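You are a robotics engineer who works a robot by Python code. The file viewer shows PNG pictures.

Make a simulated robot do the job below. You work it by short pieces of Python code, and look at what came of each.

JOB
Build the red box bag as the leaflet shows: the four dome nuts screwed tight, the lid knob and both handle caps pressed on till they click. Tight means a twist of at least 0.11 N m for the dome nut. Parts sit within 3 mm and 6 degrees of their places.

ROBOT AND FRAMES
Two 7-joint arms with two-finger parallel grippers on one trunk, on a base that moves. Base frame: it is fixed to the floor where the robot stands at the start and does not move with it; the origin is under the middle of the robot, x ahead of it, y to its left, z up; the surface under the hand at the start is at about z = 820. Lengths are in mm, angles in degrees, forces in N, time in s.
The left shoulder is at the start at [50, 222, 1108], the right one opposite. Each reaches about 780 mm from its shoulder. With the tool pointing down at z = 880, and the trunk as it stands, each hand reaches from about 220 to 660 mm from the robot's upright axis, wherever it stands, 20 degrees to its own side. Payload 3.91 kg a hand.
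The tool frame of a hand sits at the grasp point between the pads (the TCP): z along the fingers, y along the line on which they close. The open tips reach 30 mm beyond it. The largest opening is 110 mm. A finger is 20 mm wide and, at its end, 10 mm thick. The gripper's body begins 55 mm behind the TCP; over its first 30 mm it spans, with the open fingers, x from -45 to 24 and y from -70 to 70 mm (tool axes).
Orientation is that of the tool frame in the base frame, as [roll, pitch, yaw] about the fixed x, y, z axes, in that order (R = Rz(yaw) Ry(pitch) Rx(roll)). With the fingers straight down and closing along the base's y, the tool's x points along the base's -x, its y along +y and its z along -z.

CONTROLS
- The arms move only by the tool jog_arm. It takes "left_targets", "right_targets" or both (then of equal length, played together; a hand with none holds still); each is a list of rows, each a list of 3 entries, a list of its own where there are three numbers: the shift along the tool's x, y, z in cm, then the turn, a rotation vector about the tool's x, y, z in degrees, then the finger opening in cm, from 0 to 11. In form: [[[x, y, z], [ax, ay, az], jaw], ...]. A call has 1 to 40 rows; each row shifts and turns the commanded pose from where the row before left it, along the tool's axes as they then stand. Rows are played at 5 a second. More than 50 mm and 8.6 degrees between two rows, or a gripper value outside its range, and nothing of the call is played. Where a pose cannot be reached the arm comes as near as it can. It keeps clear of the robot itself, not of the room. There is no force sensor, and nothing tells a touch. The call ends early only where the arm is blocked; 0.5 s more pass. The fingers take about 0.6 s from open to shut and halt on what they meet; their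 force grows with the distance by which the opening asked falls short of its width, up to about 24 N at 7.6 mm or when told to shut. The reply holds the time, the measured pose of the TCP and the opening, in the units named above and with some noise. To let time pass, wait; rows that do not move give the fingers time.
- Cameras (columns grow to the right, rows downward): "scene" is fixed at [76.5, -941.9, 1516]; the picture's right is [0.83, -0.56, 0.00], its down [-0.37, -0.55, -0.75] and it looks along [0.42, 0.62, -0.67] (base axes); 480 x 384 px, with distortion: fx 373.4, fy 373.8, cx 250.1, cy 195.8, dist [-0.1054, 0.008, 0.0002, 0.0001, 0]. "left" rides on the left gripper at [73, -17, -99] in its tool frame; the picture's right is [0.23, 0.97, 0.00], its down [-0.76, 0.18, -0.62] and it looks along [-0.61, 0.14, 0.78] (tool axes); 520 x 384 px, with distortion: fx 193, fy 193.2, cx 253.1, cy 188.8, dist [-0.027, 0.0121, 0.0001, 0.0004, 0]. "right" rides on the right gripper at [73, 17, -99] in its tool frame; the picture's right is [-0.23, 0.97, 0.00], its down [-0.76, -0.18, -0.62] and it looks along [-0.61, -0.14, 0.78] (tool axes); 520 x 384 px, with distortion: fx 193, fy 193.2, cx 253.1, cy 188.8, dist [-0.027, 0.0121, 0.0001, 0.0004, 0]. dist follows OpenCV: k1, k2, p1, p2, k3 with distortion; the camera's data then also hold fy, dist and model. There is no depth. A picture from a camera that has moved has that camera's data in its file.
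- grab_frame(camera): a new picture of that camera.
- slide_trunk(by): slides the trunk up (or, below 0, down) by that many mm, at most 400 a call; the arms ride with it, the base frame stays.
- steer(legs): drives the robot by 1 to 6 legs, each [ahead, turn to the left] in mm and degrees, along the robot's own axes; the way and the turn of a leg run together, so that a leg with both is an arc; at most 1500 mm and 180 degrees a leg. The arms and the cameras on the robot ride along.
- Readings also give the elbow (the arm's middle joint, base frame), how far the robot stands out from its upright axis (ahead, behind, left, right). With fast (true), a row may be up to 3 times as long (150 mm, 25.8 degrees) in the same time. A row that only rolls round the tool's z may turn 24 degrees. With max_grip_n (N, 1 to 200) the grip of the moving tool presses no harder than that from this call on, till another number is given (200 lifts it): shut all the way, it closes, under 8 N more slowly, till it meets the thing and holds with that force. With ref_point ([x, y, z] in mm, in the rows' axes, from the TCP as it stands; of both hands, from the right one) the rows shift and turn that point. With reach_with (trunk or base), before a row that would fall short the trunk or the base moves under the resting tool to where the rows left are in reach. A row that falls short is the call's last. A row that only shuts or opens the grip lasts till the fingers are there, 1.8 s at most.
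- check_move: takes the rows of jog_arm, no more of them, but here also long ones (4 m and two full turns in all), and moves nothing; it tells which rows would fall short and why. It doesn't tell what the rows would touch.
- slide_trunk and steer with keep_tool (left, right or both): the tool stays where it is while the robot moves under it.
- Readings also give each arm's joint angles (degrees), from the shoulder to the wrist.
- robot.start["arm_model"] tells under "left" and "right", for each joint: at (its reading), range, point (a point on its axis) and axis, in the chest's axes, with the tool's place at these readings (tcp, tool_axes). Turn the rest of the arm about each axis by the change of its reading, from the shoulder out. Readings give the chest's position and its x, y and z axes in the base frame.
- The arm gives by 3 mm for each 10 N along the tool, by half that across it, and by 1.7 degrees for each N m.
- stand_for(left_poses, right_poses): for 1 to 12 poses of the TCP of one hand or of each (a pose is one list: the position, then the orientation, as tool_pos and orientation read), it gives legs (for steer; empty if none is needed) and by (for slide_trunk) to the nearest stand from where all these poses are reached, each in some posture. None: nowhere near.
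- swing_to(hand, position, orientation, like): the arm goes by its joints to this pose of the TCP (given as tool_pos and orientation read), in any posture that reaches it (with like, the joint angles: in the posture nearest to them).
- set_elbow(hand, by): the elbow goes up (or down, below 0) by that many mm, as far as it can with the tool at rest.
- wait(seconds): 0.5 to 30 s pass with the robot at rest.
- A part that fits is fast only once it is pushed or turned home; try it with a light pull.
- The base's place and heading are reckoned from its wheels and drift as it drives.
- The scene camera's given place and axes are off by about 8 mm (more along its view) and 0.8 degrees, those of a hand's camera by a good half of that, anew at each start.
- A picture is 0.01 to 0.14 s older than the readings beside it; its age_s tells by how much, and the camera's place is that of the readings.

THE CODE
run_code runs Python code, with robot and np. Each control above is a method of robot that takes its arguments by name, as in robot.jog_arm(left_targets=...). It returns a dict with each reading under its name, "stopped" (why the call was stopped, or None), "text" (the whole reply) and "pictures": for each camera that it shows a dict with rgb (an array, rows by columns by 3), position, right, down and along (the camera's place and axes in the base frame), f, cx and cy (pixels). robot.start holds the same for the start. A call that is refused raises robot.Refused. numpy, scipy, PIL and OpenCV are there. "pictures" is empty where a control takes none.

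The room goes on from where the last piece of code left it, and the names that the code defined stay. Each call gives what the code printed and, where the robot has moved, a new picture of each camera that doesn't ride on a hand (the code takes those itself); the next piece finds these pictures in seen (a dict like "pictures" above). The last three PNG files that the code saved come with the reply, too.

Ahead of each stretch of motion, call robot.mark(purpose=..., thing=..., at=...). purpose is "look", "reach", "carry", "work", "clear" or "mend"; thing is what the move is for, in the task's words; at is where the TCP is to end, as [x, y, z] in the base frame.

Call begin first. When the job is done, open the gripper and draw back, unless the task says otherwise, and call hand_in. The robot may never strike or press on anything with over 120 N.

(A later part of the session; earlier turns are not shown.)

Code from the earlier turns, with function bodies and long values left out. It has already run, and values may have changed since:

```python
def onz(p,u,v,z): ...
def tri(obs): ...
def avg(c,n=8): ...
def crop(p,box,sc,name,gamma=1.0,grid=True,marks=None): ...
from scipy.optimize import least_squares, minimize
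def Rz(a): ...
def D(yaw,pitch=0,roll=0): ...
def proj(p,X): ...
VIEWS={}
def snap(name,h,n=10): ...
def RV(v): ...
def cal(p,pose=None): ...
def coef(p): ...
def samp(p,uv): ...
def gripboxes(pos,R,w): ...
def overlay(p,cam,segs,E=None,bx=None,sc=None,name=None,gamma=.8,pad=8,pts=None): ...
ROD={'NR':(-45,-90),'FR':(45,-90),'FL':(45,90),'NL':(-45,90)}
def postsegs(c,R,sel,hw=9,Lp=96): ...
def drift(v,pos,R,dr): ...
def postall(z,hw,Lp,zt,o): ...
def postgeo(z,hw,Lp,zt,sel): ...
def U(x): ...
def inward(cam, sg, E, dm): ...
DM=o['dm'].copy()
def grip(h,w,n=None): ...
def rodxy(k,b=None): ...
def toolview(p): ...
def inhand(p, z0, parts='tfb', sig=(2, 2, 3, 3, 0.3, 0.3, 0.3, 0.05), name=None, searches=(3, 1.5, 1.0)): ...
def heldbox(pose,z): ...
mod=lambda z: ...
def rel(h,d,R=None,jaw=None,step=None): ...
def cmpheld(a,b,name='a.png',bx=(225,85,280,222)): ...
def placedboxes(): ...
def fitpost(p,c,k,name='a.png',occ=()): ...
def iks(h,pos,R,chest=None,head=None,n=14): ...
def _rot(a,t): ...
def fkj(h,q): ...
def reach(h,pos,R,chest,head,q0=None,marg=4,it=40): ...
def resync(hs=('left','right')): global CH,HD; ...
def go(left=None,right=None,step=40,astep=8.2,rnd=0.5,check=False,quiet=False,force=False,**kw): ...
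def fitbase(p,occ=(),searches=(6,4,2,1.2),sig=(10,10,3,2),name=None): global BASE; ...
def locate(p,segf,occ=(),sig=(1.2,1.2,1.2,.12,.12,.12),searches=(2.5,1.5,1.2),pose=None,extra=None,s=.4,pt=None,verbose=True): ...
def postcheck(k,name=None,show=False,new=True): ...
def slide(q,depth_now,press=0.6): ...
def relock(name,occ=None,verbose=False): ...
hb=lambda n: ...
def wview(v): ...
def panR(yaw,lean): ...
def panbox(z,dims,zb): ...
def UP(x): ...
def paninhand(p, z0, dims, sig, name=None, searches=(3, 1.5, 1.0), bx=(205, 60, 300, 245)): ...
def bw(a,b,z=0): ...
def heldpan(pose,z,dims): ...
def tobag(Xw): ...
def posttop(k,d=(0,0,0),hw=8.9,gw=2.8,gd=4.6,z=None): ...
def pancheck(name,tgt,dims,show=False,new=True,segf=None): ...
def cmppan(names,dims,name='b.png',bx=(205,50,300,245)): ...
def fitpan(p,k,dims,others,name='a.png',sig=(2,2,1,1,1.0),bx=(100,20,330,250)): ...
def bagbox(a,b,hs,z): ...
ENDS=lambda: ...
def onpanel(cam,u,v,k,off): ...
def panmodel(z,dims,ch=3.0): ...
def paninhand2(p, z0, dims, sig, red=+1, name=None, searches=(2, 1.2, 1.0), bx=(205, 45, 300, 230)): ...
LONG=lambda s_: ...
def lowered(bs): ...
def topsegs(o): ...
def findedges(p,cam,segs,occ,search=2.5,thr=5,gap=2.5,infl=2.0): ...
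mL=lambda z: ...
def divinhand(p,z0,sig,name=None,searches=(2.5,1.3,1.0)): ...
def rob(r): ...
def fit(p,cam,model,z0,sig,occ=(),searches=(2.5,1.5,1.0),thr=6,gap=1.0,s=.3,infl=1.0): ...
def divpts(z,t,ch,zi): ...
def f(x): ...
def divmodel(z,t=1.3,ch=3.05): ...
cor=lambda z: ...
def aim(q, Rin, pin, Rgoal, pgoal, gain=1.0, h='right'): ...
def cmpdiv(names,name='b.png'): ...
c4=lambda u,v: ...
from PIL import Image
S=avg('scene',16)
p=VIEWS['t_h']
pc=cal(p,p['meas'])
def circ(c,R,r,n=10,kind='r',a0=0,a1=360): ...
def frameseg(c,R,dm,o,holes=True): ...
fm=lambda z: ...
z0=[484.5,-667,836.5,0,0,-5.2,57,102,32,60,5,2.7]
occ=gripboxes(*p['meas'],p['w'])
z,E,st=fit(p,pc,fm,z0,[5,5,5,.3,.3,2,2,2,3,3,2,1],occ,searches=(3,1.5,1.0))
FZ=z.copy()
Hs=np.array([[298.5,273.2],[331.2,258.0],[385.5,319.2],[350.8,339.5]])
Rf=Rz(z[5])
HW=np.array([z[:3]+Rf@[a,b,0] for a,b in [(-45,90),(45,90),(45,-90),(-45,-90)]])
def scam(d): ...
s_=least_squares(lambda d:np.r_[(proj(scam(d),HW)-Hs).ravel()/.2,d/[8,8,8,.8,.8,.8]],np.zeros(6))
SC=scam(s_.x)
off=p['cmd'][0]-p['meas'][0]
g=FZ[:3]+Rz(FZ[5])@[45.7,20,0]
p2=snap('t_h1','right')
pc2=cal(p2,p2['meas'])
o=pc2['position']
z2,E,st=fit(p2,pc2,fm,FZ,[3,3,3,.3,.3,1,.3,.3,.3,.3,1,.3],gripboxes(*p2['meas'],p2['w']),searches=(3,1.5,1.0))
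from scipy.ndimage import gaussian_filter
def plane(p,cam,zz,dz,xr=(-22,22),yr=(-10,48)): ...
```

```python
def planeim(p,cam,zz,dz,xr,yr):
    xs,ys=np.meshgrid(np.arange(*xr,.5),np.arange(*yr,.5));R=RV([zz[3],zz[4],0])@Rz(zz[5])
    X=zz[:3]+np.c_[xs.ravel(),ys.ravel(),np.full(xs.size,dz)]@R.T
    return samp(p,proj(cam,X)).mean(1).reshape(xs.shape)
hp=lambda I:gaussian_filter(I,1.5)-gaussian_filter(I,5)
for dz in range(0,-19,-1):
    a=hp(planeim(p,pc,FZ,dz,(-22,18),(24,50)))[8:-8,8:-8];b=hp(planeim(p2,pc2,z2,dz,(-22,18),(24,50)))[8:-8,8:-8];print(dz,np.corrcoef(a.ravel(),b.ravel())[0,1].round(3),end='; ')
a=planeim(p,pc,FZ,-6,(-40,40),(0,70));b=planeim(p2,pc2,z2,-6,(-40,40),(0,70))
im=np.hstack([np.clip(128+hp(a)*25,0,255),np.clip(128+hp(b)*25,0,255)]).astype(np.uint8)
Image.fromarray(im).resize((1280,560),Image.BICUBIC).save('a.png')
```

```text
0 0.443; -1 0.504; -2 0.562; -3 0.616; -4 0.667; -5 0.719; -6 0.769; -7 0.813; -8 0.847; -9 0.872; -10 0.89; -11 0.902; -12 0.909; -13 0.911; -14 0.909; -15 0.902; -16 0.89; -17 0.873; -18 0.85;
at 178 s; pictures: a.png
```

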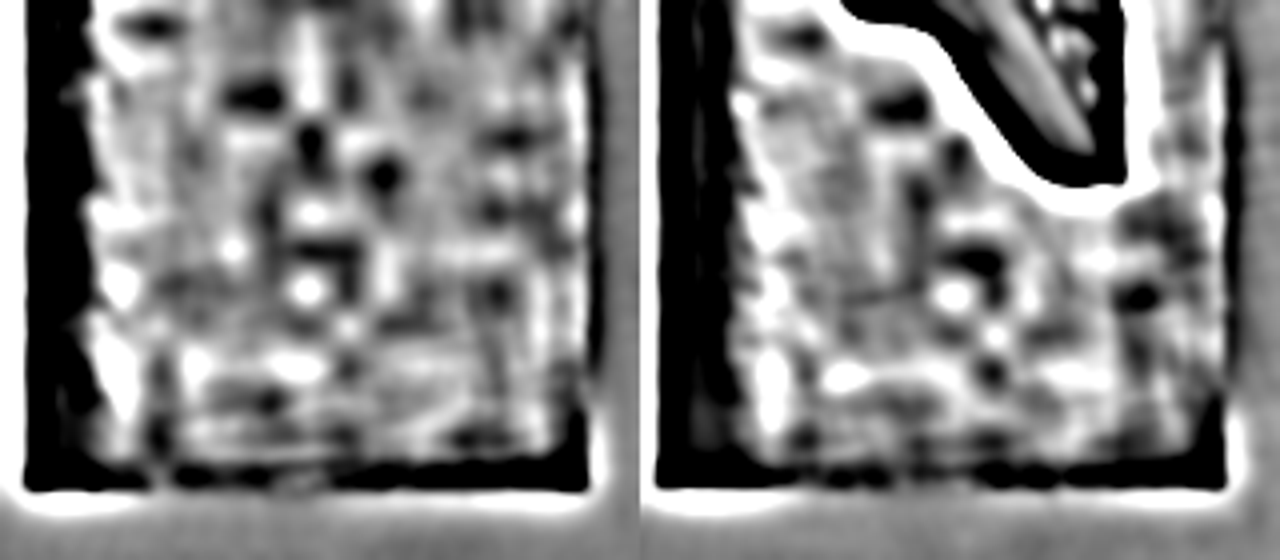

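```python
go(right=[rel('right',[0,0,-17.6],jaw=36)],step=9,rnd=0)
pa=snap('t_open','right')
grip('right',0,24)
pb=snap('t_shut','right')
def framein(p,z0=None,verbose=True):
    q=toolview(p);o=q['position']
    R0=D(90).T
    m=lambda z:frameseg(z[:3],RV(z[3:6])@R0,FD,o)
    z,E,st=fit(p,q,m,z0 if z0 is not None else [-20,-45.6,22,0,0,0],[2,2,2,1,1,1],gripboxes(np.zeros(3),np.eye(3),p['w']),searches=(3,1.5,1.0))
    if verbose: print('frame in hand',z.round(2),st)
    return z,RV(z[3:6])@R0,overlay(p,q,m(z),E,(10,0,330,270),3.8,None)
FD=z2[6:].copy()
za,_,_=framein(pa);zb,Rb,I=framein(pb,za);I.save('a.png')
```

```text
right at [ 531.95 -650.62  857.75] rpy [179.76  -0.06  84.85] err [ 0.05  0.88 -0.65] aerr [0.04, -0.25, 0.04] w 36.2 q [88.9, 90.4, -124.2, 91.3, -90.9, 54.5, -68.2]
t 179.4 chest [98.9, -215.8, 1227.7] stopped: None
right at [ 531.96 -650.53  857.84] rpy [179.7   -0.06  84.86] err [ 0.06  0.97 -0.56] aerr [0.03, -0.3, 0.05] w 18.9 q [88.9, 90.4, -124.2, 91.3, -91.0, 54.4, -68.2]
t 180.3 chest [98.9, -215.8, 1227.7] stopped: None
frame in hand [-21.42 -45.95  21.74   0.34  -0.01  -0.01] (951, 0.0)
frame in hand [-21.46 -45.28  21.33   1.96  -0.16  -0.19] (391, 0.07)
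at 180 s; pictures: scene, a.png
```

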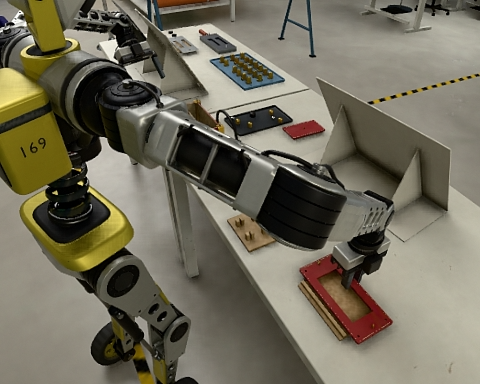

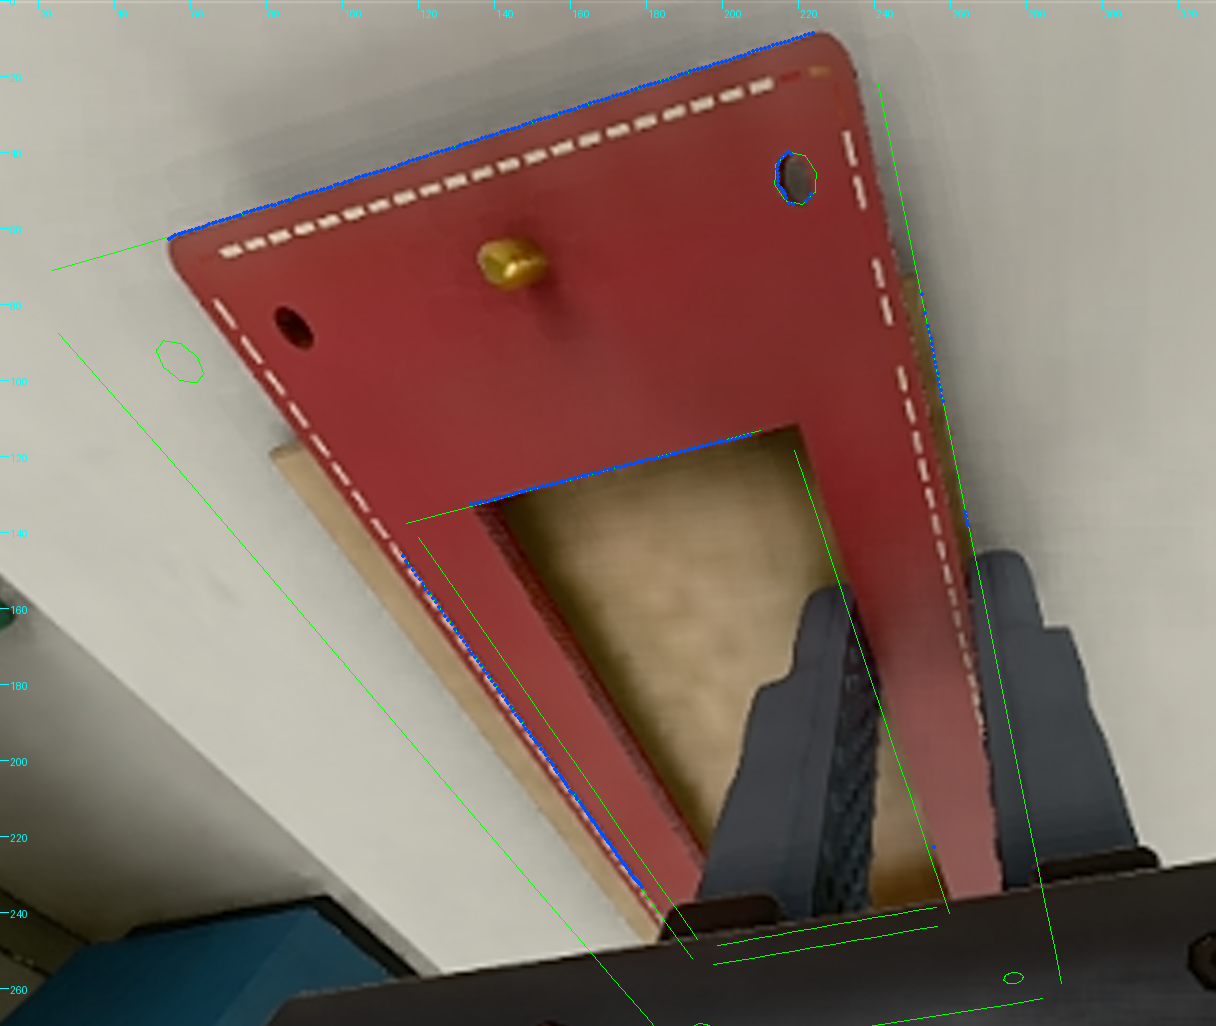

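```python
S2=avg('scene',12)
crop(S2,(280,225,410,360),8,'a.png',gamma=.7)
crop(pb,(190,120,330,260),8,'b.png',gamma=.6)
q=toolview(pb);R0=D(90).T
pts=np.array([[45,90,0],[-45,90,0],[34,62,0],[-34,62,0]]);uv=np.array([[219.5,47],[87.5,86],[220,111.5],[135,132.7]])
s_=least_squares(lambda z:np.r_[(proj(q,z[:3]+pts@(RV(z[3:6])@R0).T)-uv).ravel()],np.r_[za[:3],20,0,0]);print(s_.x.round(1),s_.fun.round(1))
zb,Rb,I=framein(pb,s_.x);I.save('c.png')
for v in [[57,20,0],[57,20,-6],[34,20,0],[34,20,-6],[-57,20,0]]: print(v,(zb[:3]+Rb@v).round(1))
```

```text
[-21.5 -38.4  31.6 -16.    5.1  -1.7] [ 0.  -0.7  1.   2.8  1.   1.4 -2.4 -3.8]
Traceback (most recent call last):
  File "code114", line 6, in framein
    q=toolview(p);o=q['position']
  File "code32", line 13, in toolview
    q=dict(p);q.update(toolcam(p['h'],EXT[p['h']]));return q
                       ~~~~~~~^^^^^^^^^^^^^^^^^^^^
  File "code21", line 2, in toolcam
    def toolcam(h,e): return camfrom(h,np.zeros(3),np.eye(3),e)
                             ~~~~~~~^^^^^^^^^^^^^^^^^^^^^^^^^^^
  File "code20", line 16, in camfrom
    return dict(position=pos+R@t,right=A[:,0],down=A[:,1],along=A[:,2],f=193.,fy=193.2,cx=253.1,cy=188.8,dist=R0['dist'])
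                                                                                                              ~~^^^^^^^^
IndexError: only integers, slices (`:`), ellipsis (`...`), numpy.newaxis (`None`) and integer or boolean arrays are valid indices
at 180 s; pictures: a.png, b.png
```

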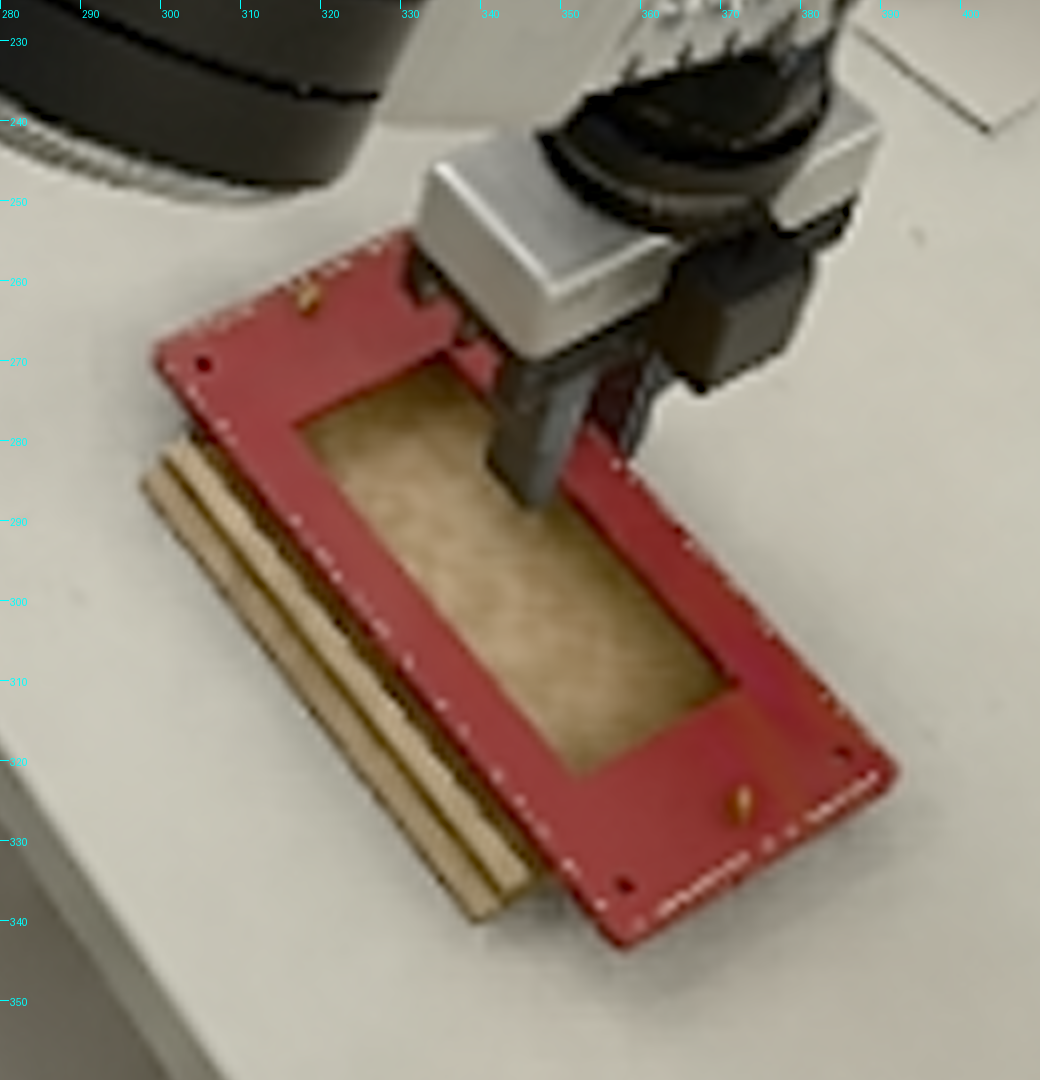

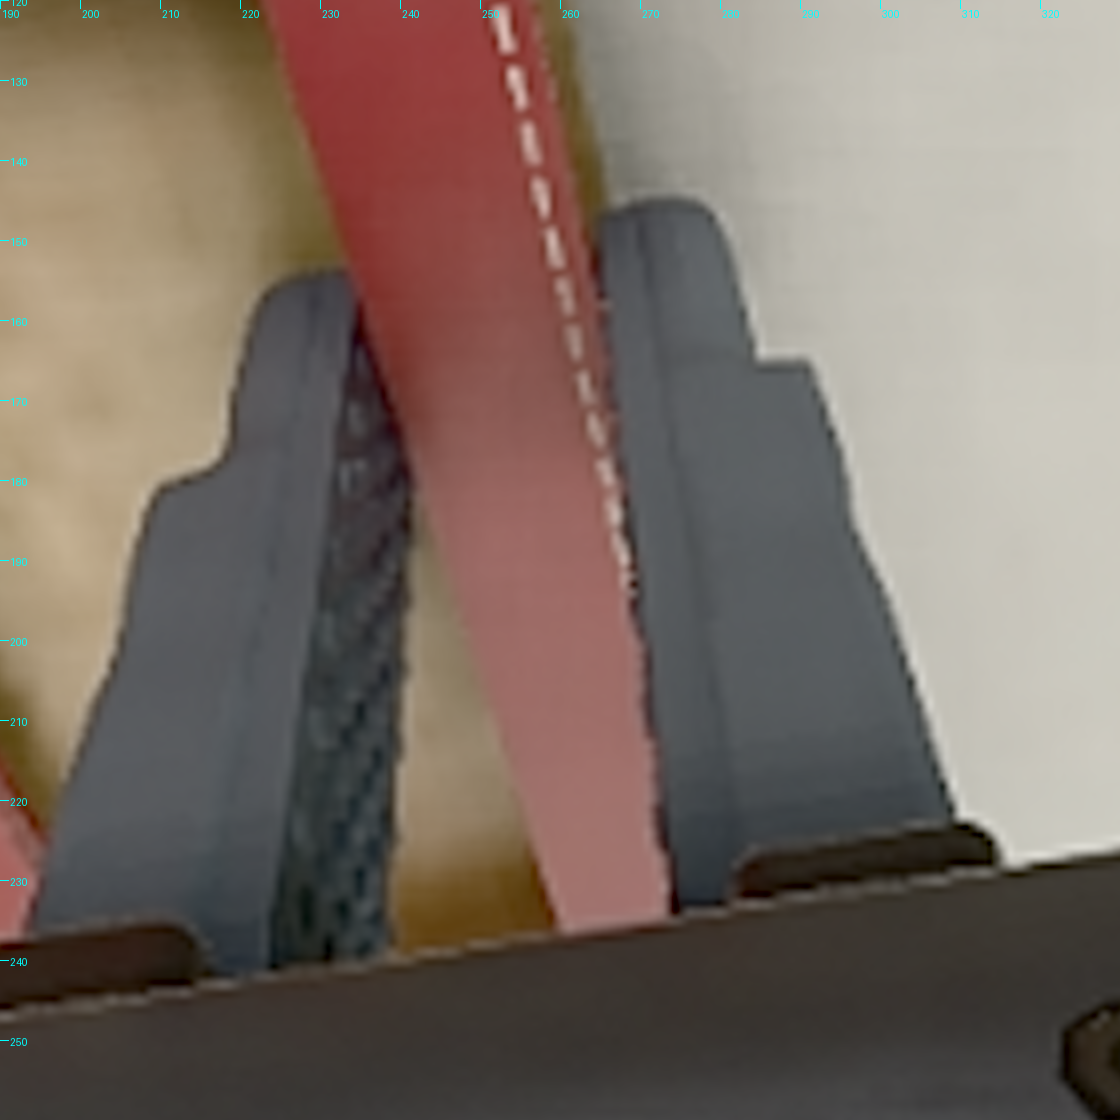

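```python
R0=VIEWS['R0'];print(R0['dist'])
pn=snap('t_shut2','right');cw=cal(pn,pn['meas'])
SC2=dict(S2);SC2.update({k:SC[k] for k in ('position','right','down','along')})
for nm,a,b in [('near hole',(305.5,270.3),(87.5,86)),('window near corner',(316.7,278.3),(135,132.7)),('window far corner',(335,269),(220,111.5)),('stud',(318,263.5),(149,69))]:
    X=tri([(SC2,*a),(cw,*b)]);print(nm,X)
print(HW)
crop(pn,(0,0,520,384),2.6,'a.png',gamma=.8)
crop(VIEWS['t_open'],(0,0,520,384),2.6,'b.png',gamma=.8)
```

```text
[-0.03  0.01  0.    0.    0.  ]
near hole (array([ 465.8 , -575.69,  836.33]), [0.0772910264734332, 0.07729102647316609])
window near corner (array([ 472.45, -605.18,  835.53]), [0.6606244669796351, 0.6606244669794403])
window far corner (array([ 525.15, -609.31,  833.85]), [0.7202766838477396, 0.7202766838478531])
stud (array([ 501.04, -578.46,  837.62]), [0.9452263515595308, 0.9452263515591188])
[[ 447.9  -573.59  836.35]
 [ 537.53 -581.72  836.35]
 [ 521.26 -760.99  836.35]
 [ 431.63 -752.85  836.35]]
at 180 s; pictures: a.png, b.png
```

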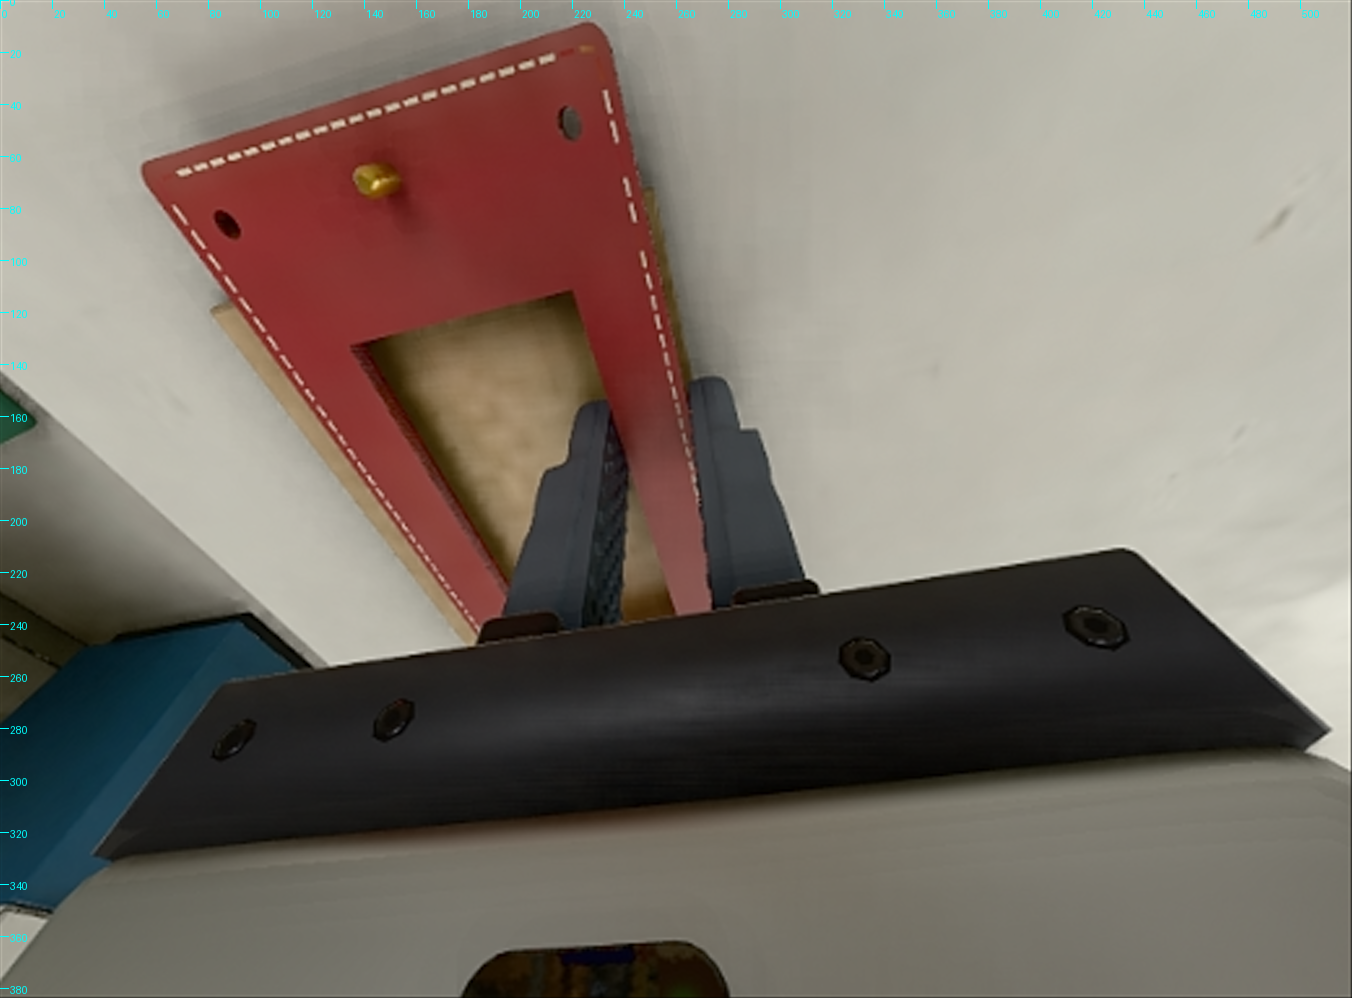

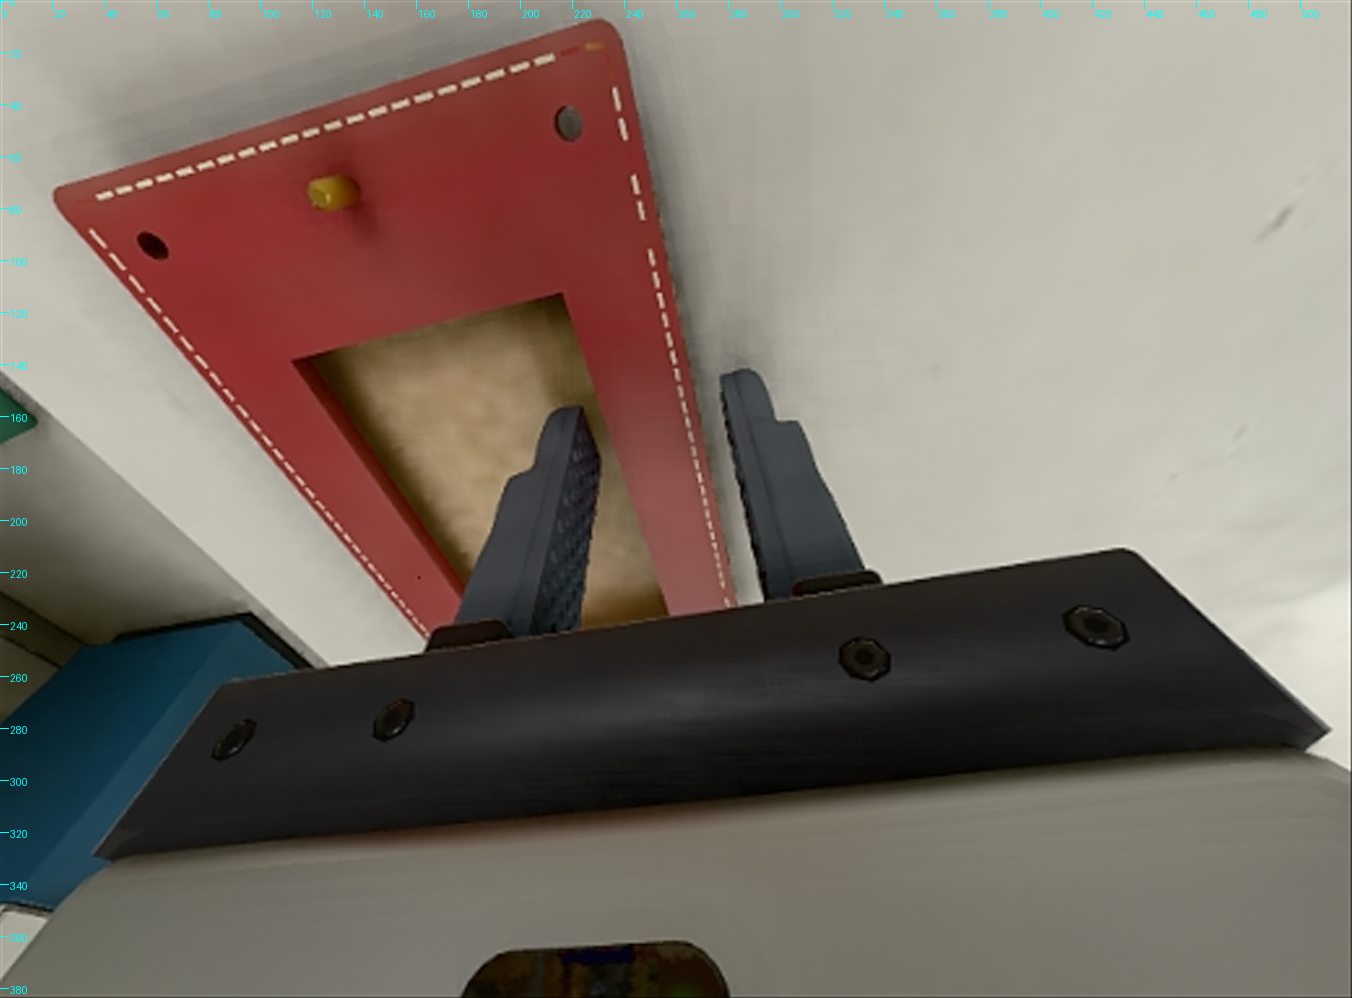

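```python
robot.mark(purpose='mend',thing='top frame',at=[532,-651,858])
r=grip('right',0,8);print(r['text'][:600])
pb=snap('t_shut3','right')
RIN=D(90).T
def framein(p,z0,verbose=True,se=(3,1.5,1.0)):
    q=toolview(p);o=q['position']
    def m(z):
        sg=frameseg(z[:3],RV(z[3:6])@RIN,FD,o);k=np.array([1,z[6],1])
        return [(a*k,b*k,c) for a,b,c in sg]
    z,E,st=fit(p,q,m,z0,[2,2,2,1,1,1,.1],gripboxes(np.zeros(3),np.eye(3),p['w']),searches=se)
    if verbose: print('frame in hand',z.round(3).tolist(),st)
    return z,RV(z[3:6])@RIN,overlay(p,q,m(z),E,(10,0,330,270),3.8,None)
z24,_,_=framein(pn,np.r_[za[:6],.8])
crop(pb,(10,0,330,270),3.8,'a.png',gamma=.8)
```

```text
right at [ 531.51 -651.1   859.93] rpy [179.71  -0.07  84.83] err [-0.39  0.39  1.53] aerr [0.04, -0.3, 0.02] w 18.3 q [88.9, 90.5, -124.2, 91.4, -91.1, 54.4, -68.1]
t 180.9 chest [99.0, -215.8, 1227.7] stopped: None
clock: 180.9
left_tool_pos: [448.2, 268.9, 991.6]
left_orientation: [180.0, 40.2, 99.9]
left_gripper_width: 109.8
left_joint angles: [96.3, 61.7, -120.2, 65.0, -35.2, 77.8, 72.3]
left_elbow: [171.4, 299.8, 1235.0]
right_tool_pos: [530.8, -651.5, 858.6]
right_orientation: [179.7, 0.0, 84.8]
right_gripper_width: 18.3
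right_joint angles: [88.9, 90.5, -124.2, 91.4, -91.1, 54.4, -68.1]
right_elbow: [302.9, -700.9, 1214.6]
right joints allow a turn about the tool's z of: [240.0, -100.0]
trunk travel left (down, up): [-472.0, 11.0]
robot x, y, heading: [97.8, -216.0, 15.4]
stands out: [540.0, 293.0, 
frame in hand [-21.441, -45.945, 21.662, 0.831, -0.104, -0.057, 0.801] (767, 0.1)
at 181 s; pictures: scene, a.png
```

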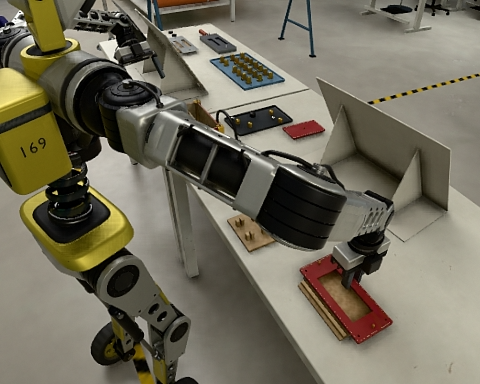

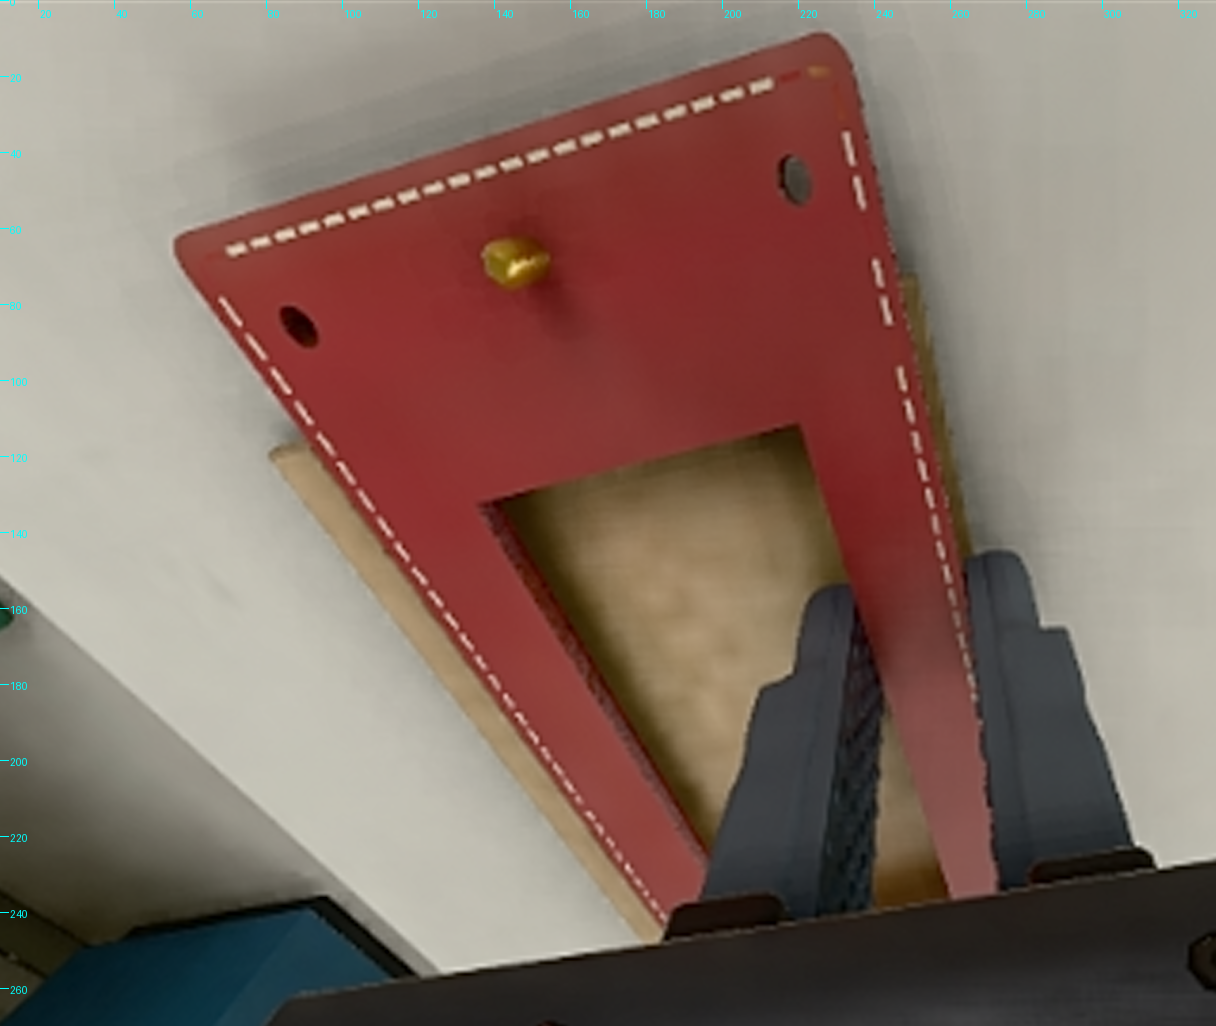

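```python
r=grip('right',30)
pb=snap('t_open2','right')
crop(pb,(10,0,330,270),3.8,'a.png',gamma=.8)
z_,_,I=framein(pb,np.r_[za[:6],1.0]);I.save('b.png')
```

```text
right at [ 531.79 -651.1   860.11] rpy [179.66  -0.07  84.83] err [-0.11  0.4   1.71] aerr [0.04, -0.35, 0.01] w 30.6 q [88.9, 90.5, -124.2, 91.4, -91.1, 54.4, -68.1]
t 181.5 chest [99.0, -215.8, 1227.7] stopped: None
frame in hand [-21.43, -47.289, 20.943, -7.245, -3.749, -0.034, 1.071] (435, 0.11)
at 182 s; pictures: scene, a.png, b.png
```

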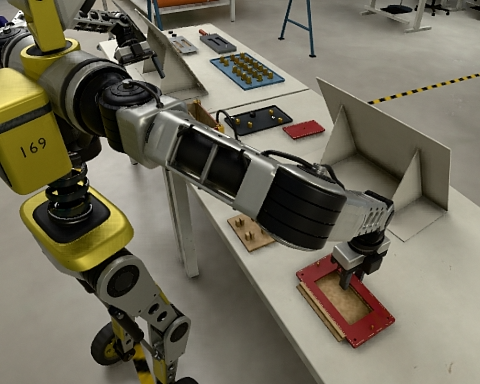

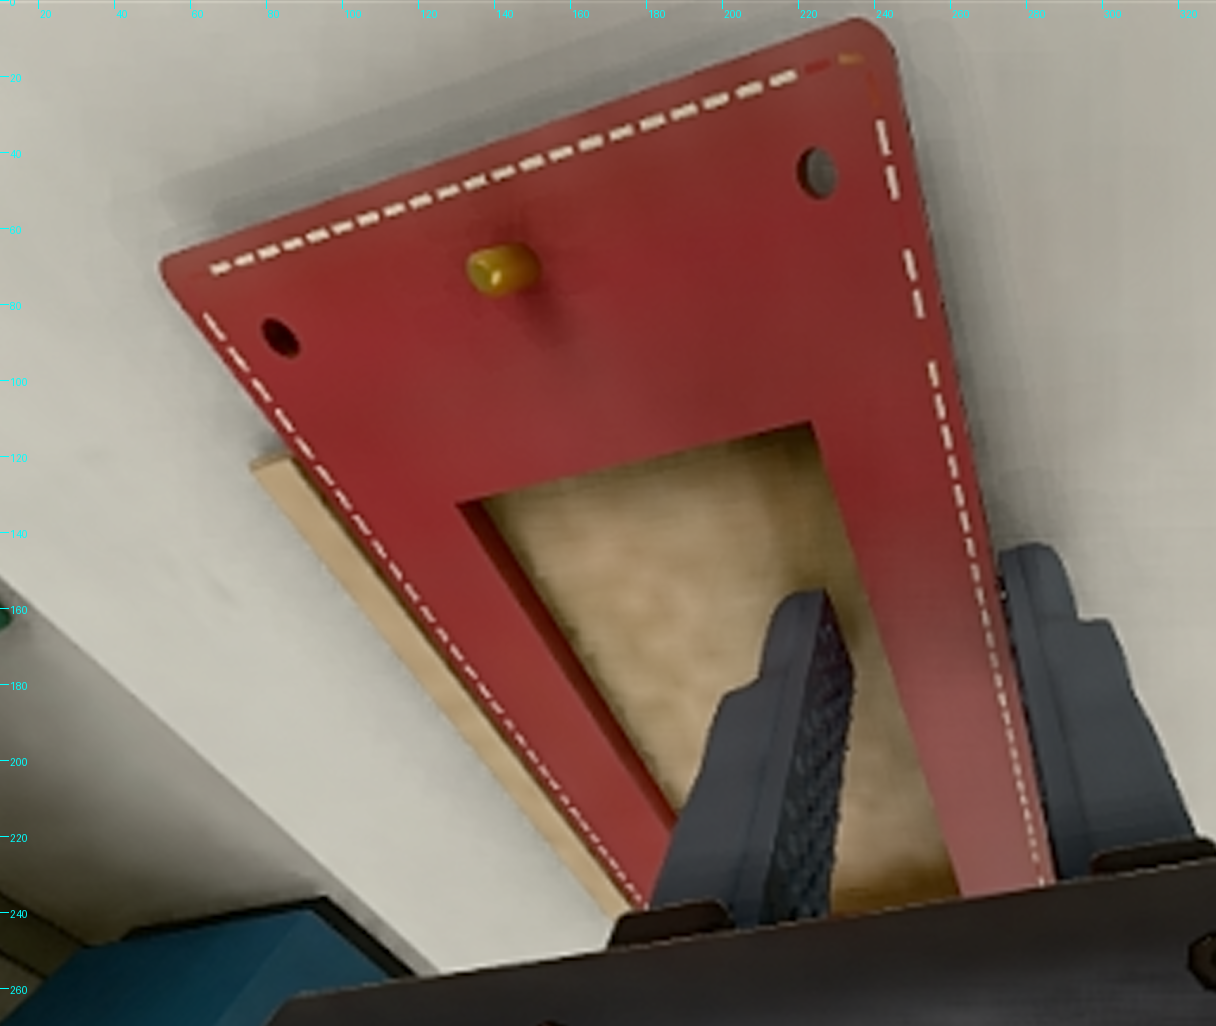

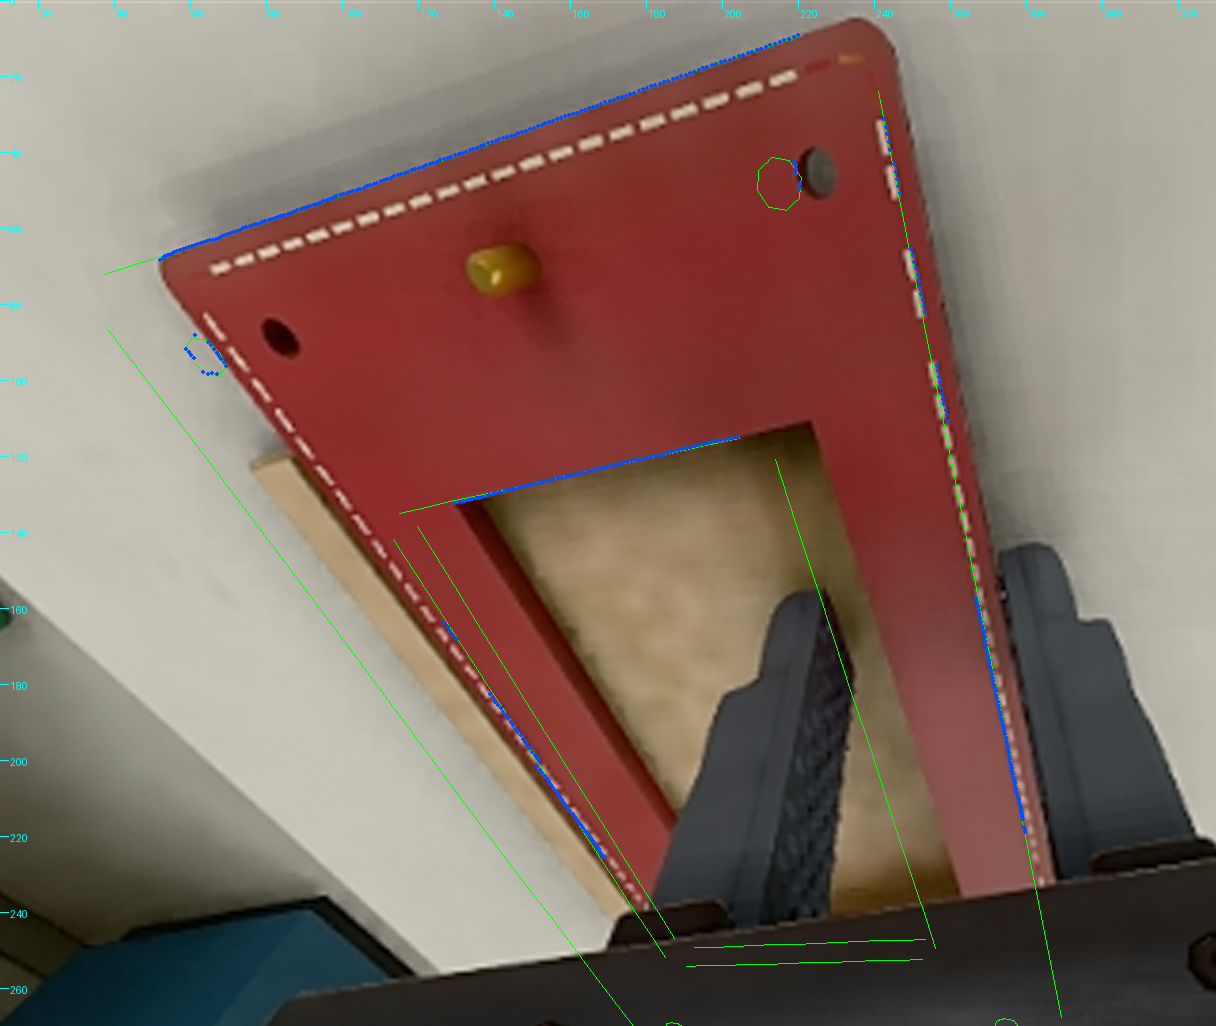

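```python
S3=avg('scene',12);SC3=dict(S3);SC3.update({k:SC[k] for k in ('position','right','down','along')})
crop(S3,(280,235,410,360),8,'a.png',gamma=.7)
pn=snap('t_open3','right')
crop(pn,(10,0,330,270),3.8,'b.png',gamma=.8)
print(robot.grab_frame(camera='right')['clock'])
q=toolview(pn)
pts=np.array([[45,90,0],[-45,90,0],[34,62,0],[-34,62,0]]);uv=np.array([[225,45.5],[83.7,89],[223.5,110.7],[129.5,132.3]])
for fix in (True,False):
    s_=least_squares(lambda z:np.r_[(proj(q,z[:3]+(pts*[z[6],1,1])@(RV(z[3:6])@RIN).T)-uv).ravel(),(z[6]-1)*(1000 if fix else 0)],np.r_[za[:6],1]);print(s_.x.round(2),s_.fun.round(1))
```

```text
Traceback (most recent call last):
  File "code119", line 5, in <module>
    print(robot.grab_frame(camera='right')['clock'])
          ~~~~~~~~~~~~~~~~~~~~~~~~~~~~~~~~^^^^^^^^^
KeyError: 'clock'
at 182 s; pictures: a.png, b.png
```

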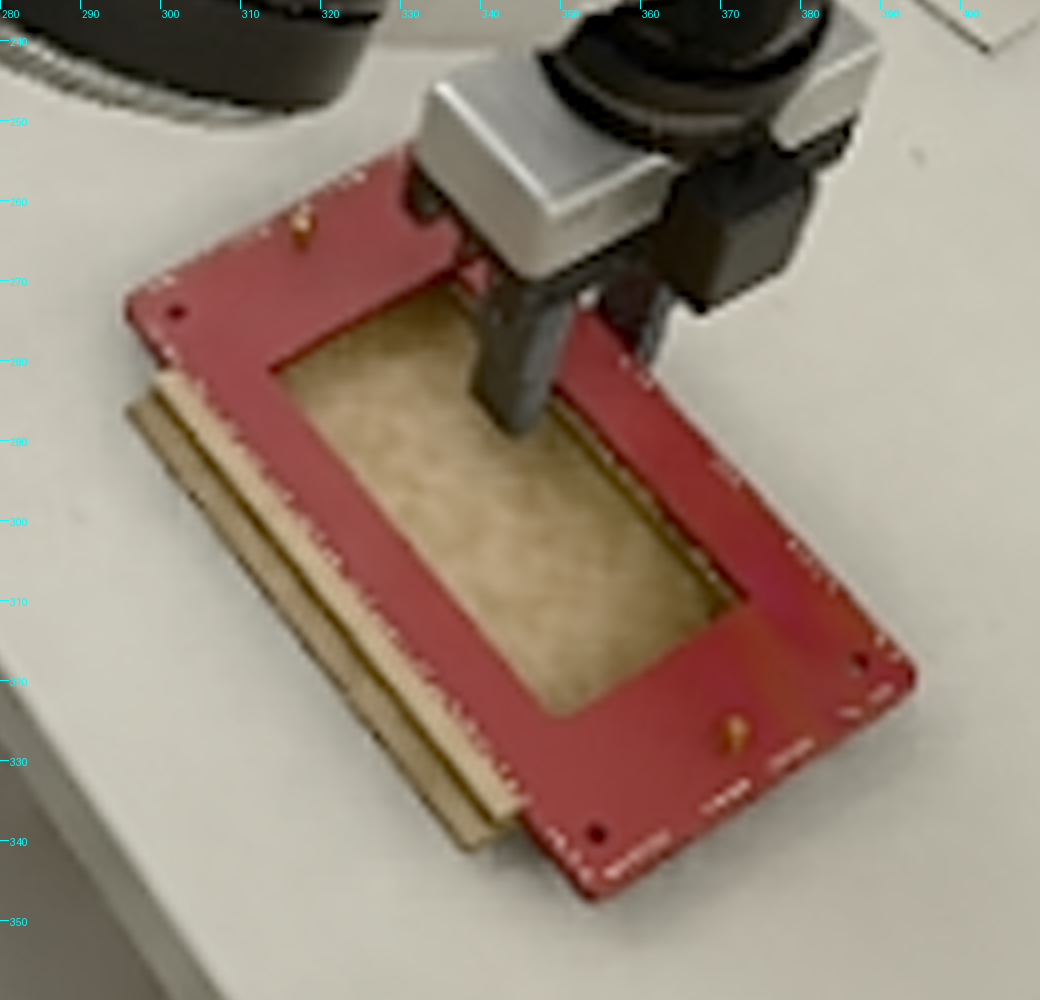

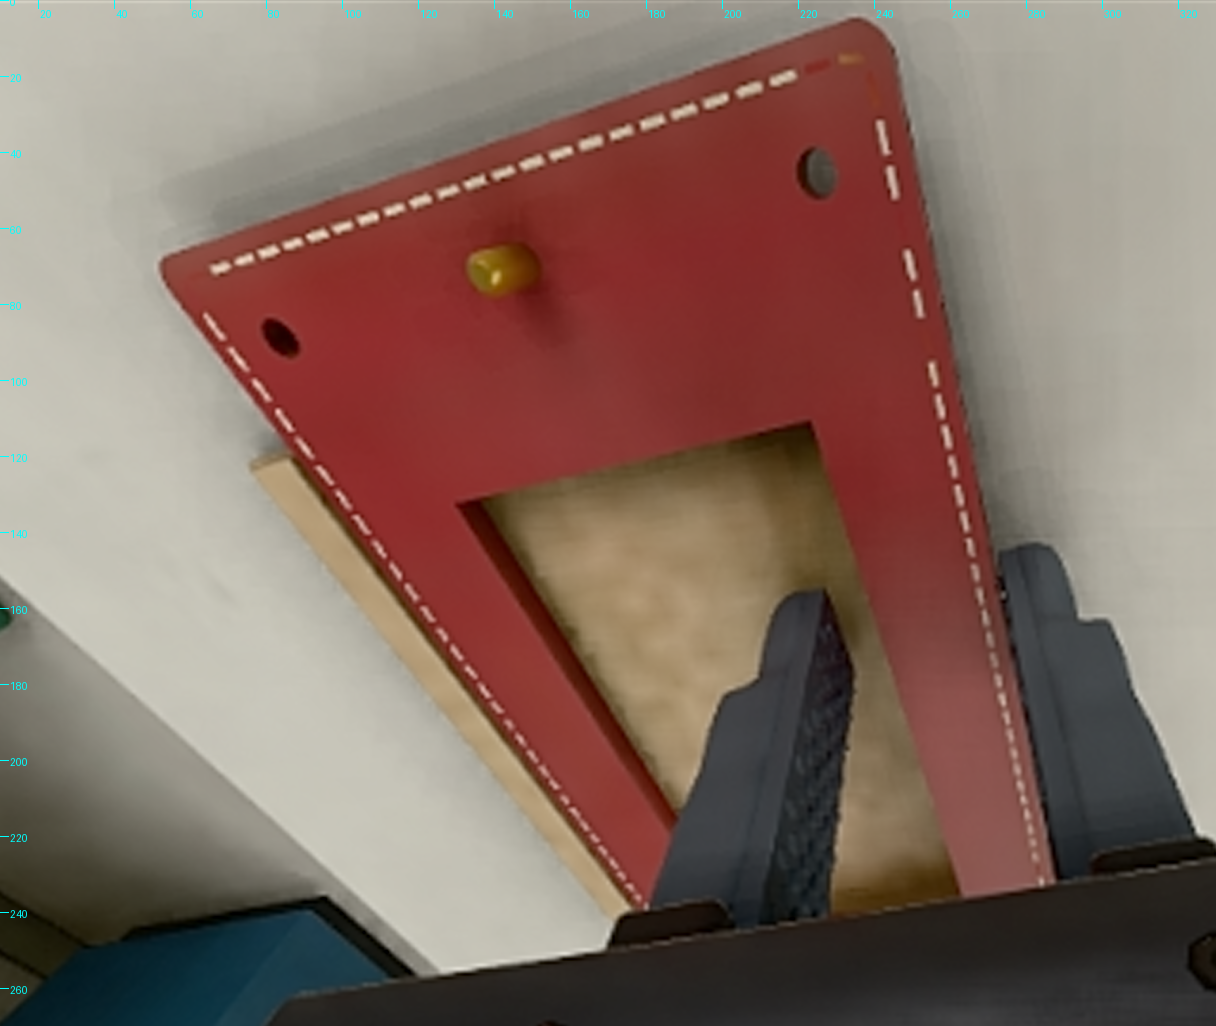

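```python
q=toolview(pn)
pts=np.array([[45,90,0],[-45,90,0],[34,62,0],[-34,62,0]]);uv=np.array([[225,45.5],[83.7,89],[223.5,110.7],[129.5,132.3]])
for fix in (True,False):
    s_=least_squares(lambda z:np.r_[(proj(q,z[:3]+(pts*[z[6],1,1])@(RV(z[3:6])@RIN).T)-uv).ravel(),(z[6]-1)*(1000 if fix else 0)],np.r_[za[:6],1]);print(s_.x.round(2),s_.fun.round(1))
def framein(p,z0,verbose=True,se=(3,1.5,1.0),sig=[2,2,2,2,2,2,.1,.02],bx=(10,0,330,270)):
    q=toolview(p);o=q['position']
    def m(z):
        R=RV(z[3:6])@RIN;sg=frameseg(np.zeros(3),np.eye(3),FD,((o-z[:3])@R)/[z[6],z[7],1]);k=np.array([z[6],z[7],1])
        return [(z[:3]+R@(a*k),z[:3]+R@(b*k),c) for a,b,c in sg]
    z,E,st=fit(p,q,m,z0,sig,gripboxes(np.zeros(3),np.eye(3),p['w']),searches=se)
    if verbose: print('frame in hand',z.round(3).tolist(),st)
    return z,RV(z[3:6])@RIN,overlay(p,q,m(z),E,bx,3.8,None)
z3,R3_,I=framein(pn,np.r_[s_.x,1]);I.save('a.png')
z_,_,_=framein(VIEWS['t_open'],np.r_[za[:6],1,1])
z_,_,_=framein(VIEWS['t_shut2'],np.r_[za[0],za[1]*.8,za[2:6],.8,1])
z_,_,I=framein(VIEWS['t_shut3'],np.r_[za[0],za[1]*.79,za[2:6],.79,1]);I.save('b.png')
cw=cal(pn,pn['meas'])
for nm,a,b in [('near hole',(302,274),(83.7,89)),('window near corner',(313.7,281.3),(129.5,132.3))]:
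    print(nm,tri([(SC3,*a),(cw,*b)]))
```

```text
[-21.84 -39.62  28.46  -9.96   2.1   -0.93   1.  ] [ 0.2 -0.2  0.2  0.9  0.   0.4 -0.5 -1.1 -0. ]
[-21.73 -38.7   25.    -5.8    0.54  -0.51   0.94] [ 0. -0. -0.  0. -0.  0.  0.  0. -0.]
frame in hand [-25.237, -40.91, 29.385, -4.649, 0.042, -0.519, 0.968, 1.039] (792, 0.1)
frame in hand [-21.485, -45.95, 21.764, 0.376, -0.017, -0.009, 1.0, 1.001] (952, 0.0)
frame in hand [-20.894, -36.493, 20.969, 0.966, -0.104, -0.05, 0.797, 0.994] (769, 0.1)
frame in hand [-20.16, -35.67, 20.089, 0.962, -0.074, -0.043, 0.781, 0.986] (767, 0.1)
near hole (array([ 456.13, -576.13,  830.54]), [0.10104931067226527, 0.10104931067232875])
window near corner (array([ 464.33, -605.52,  831.19]), [0.6011517750424404, 0.6011517750423159])
at 182 s; pictures: a.png, b.png
```

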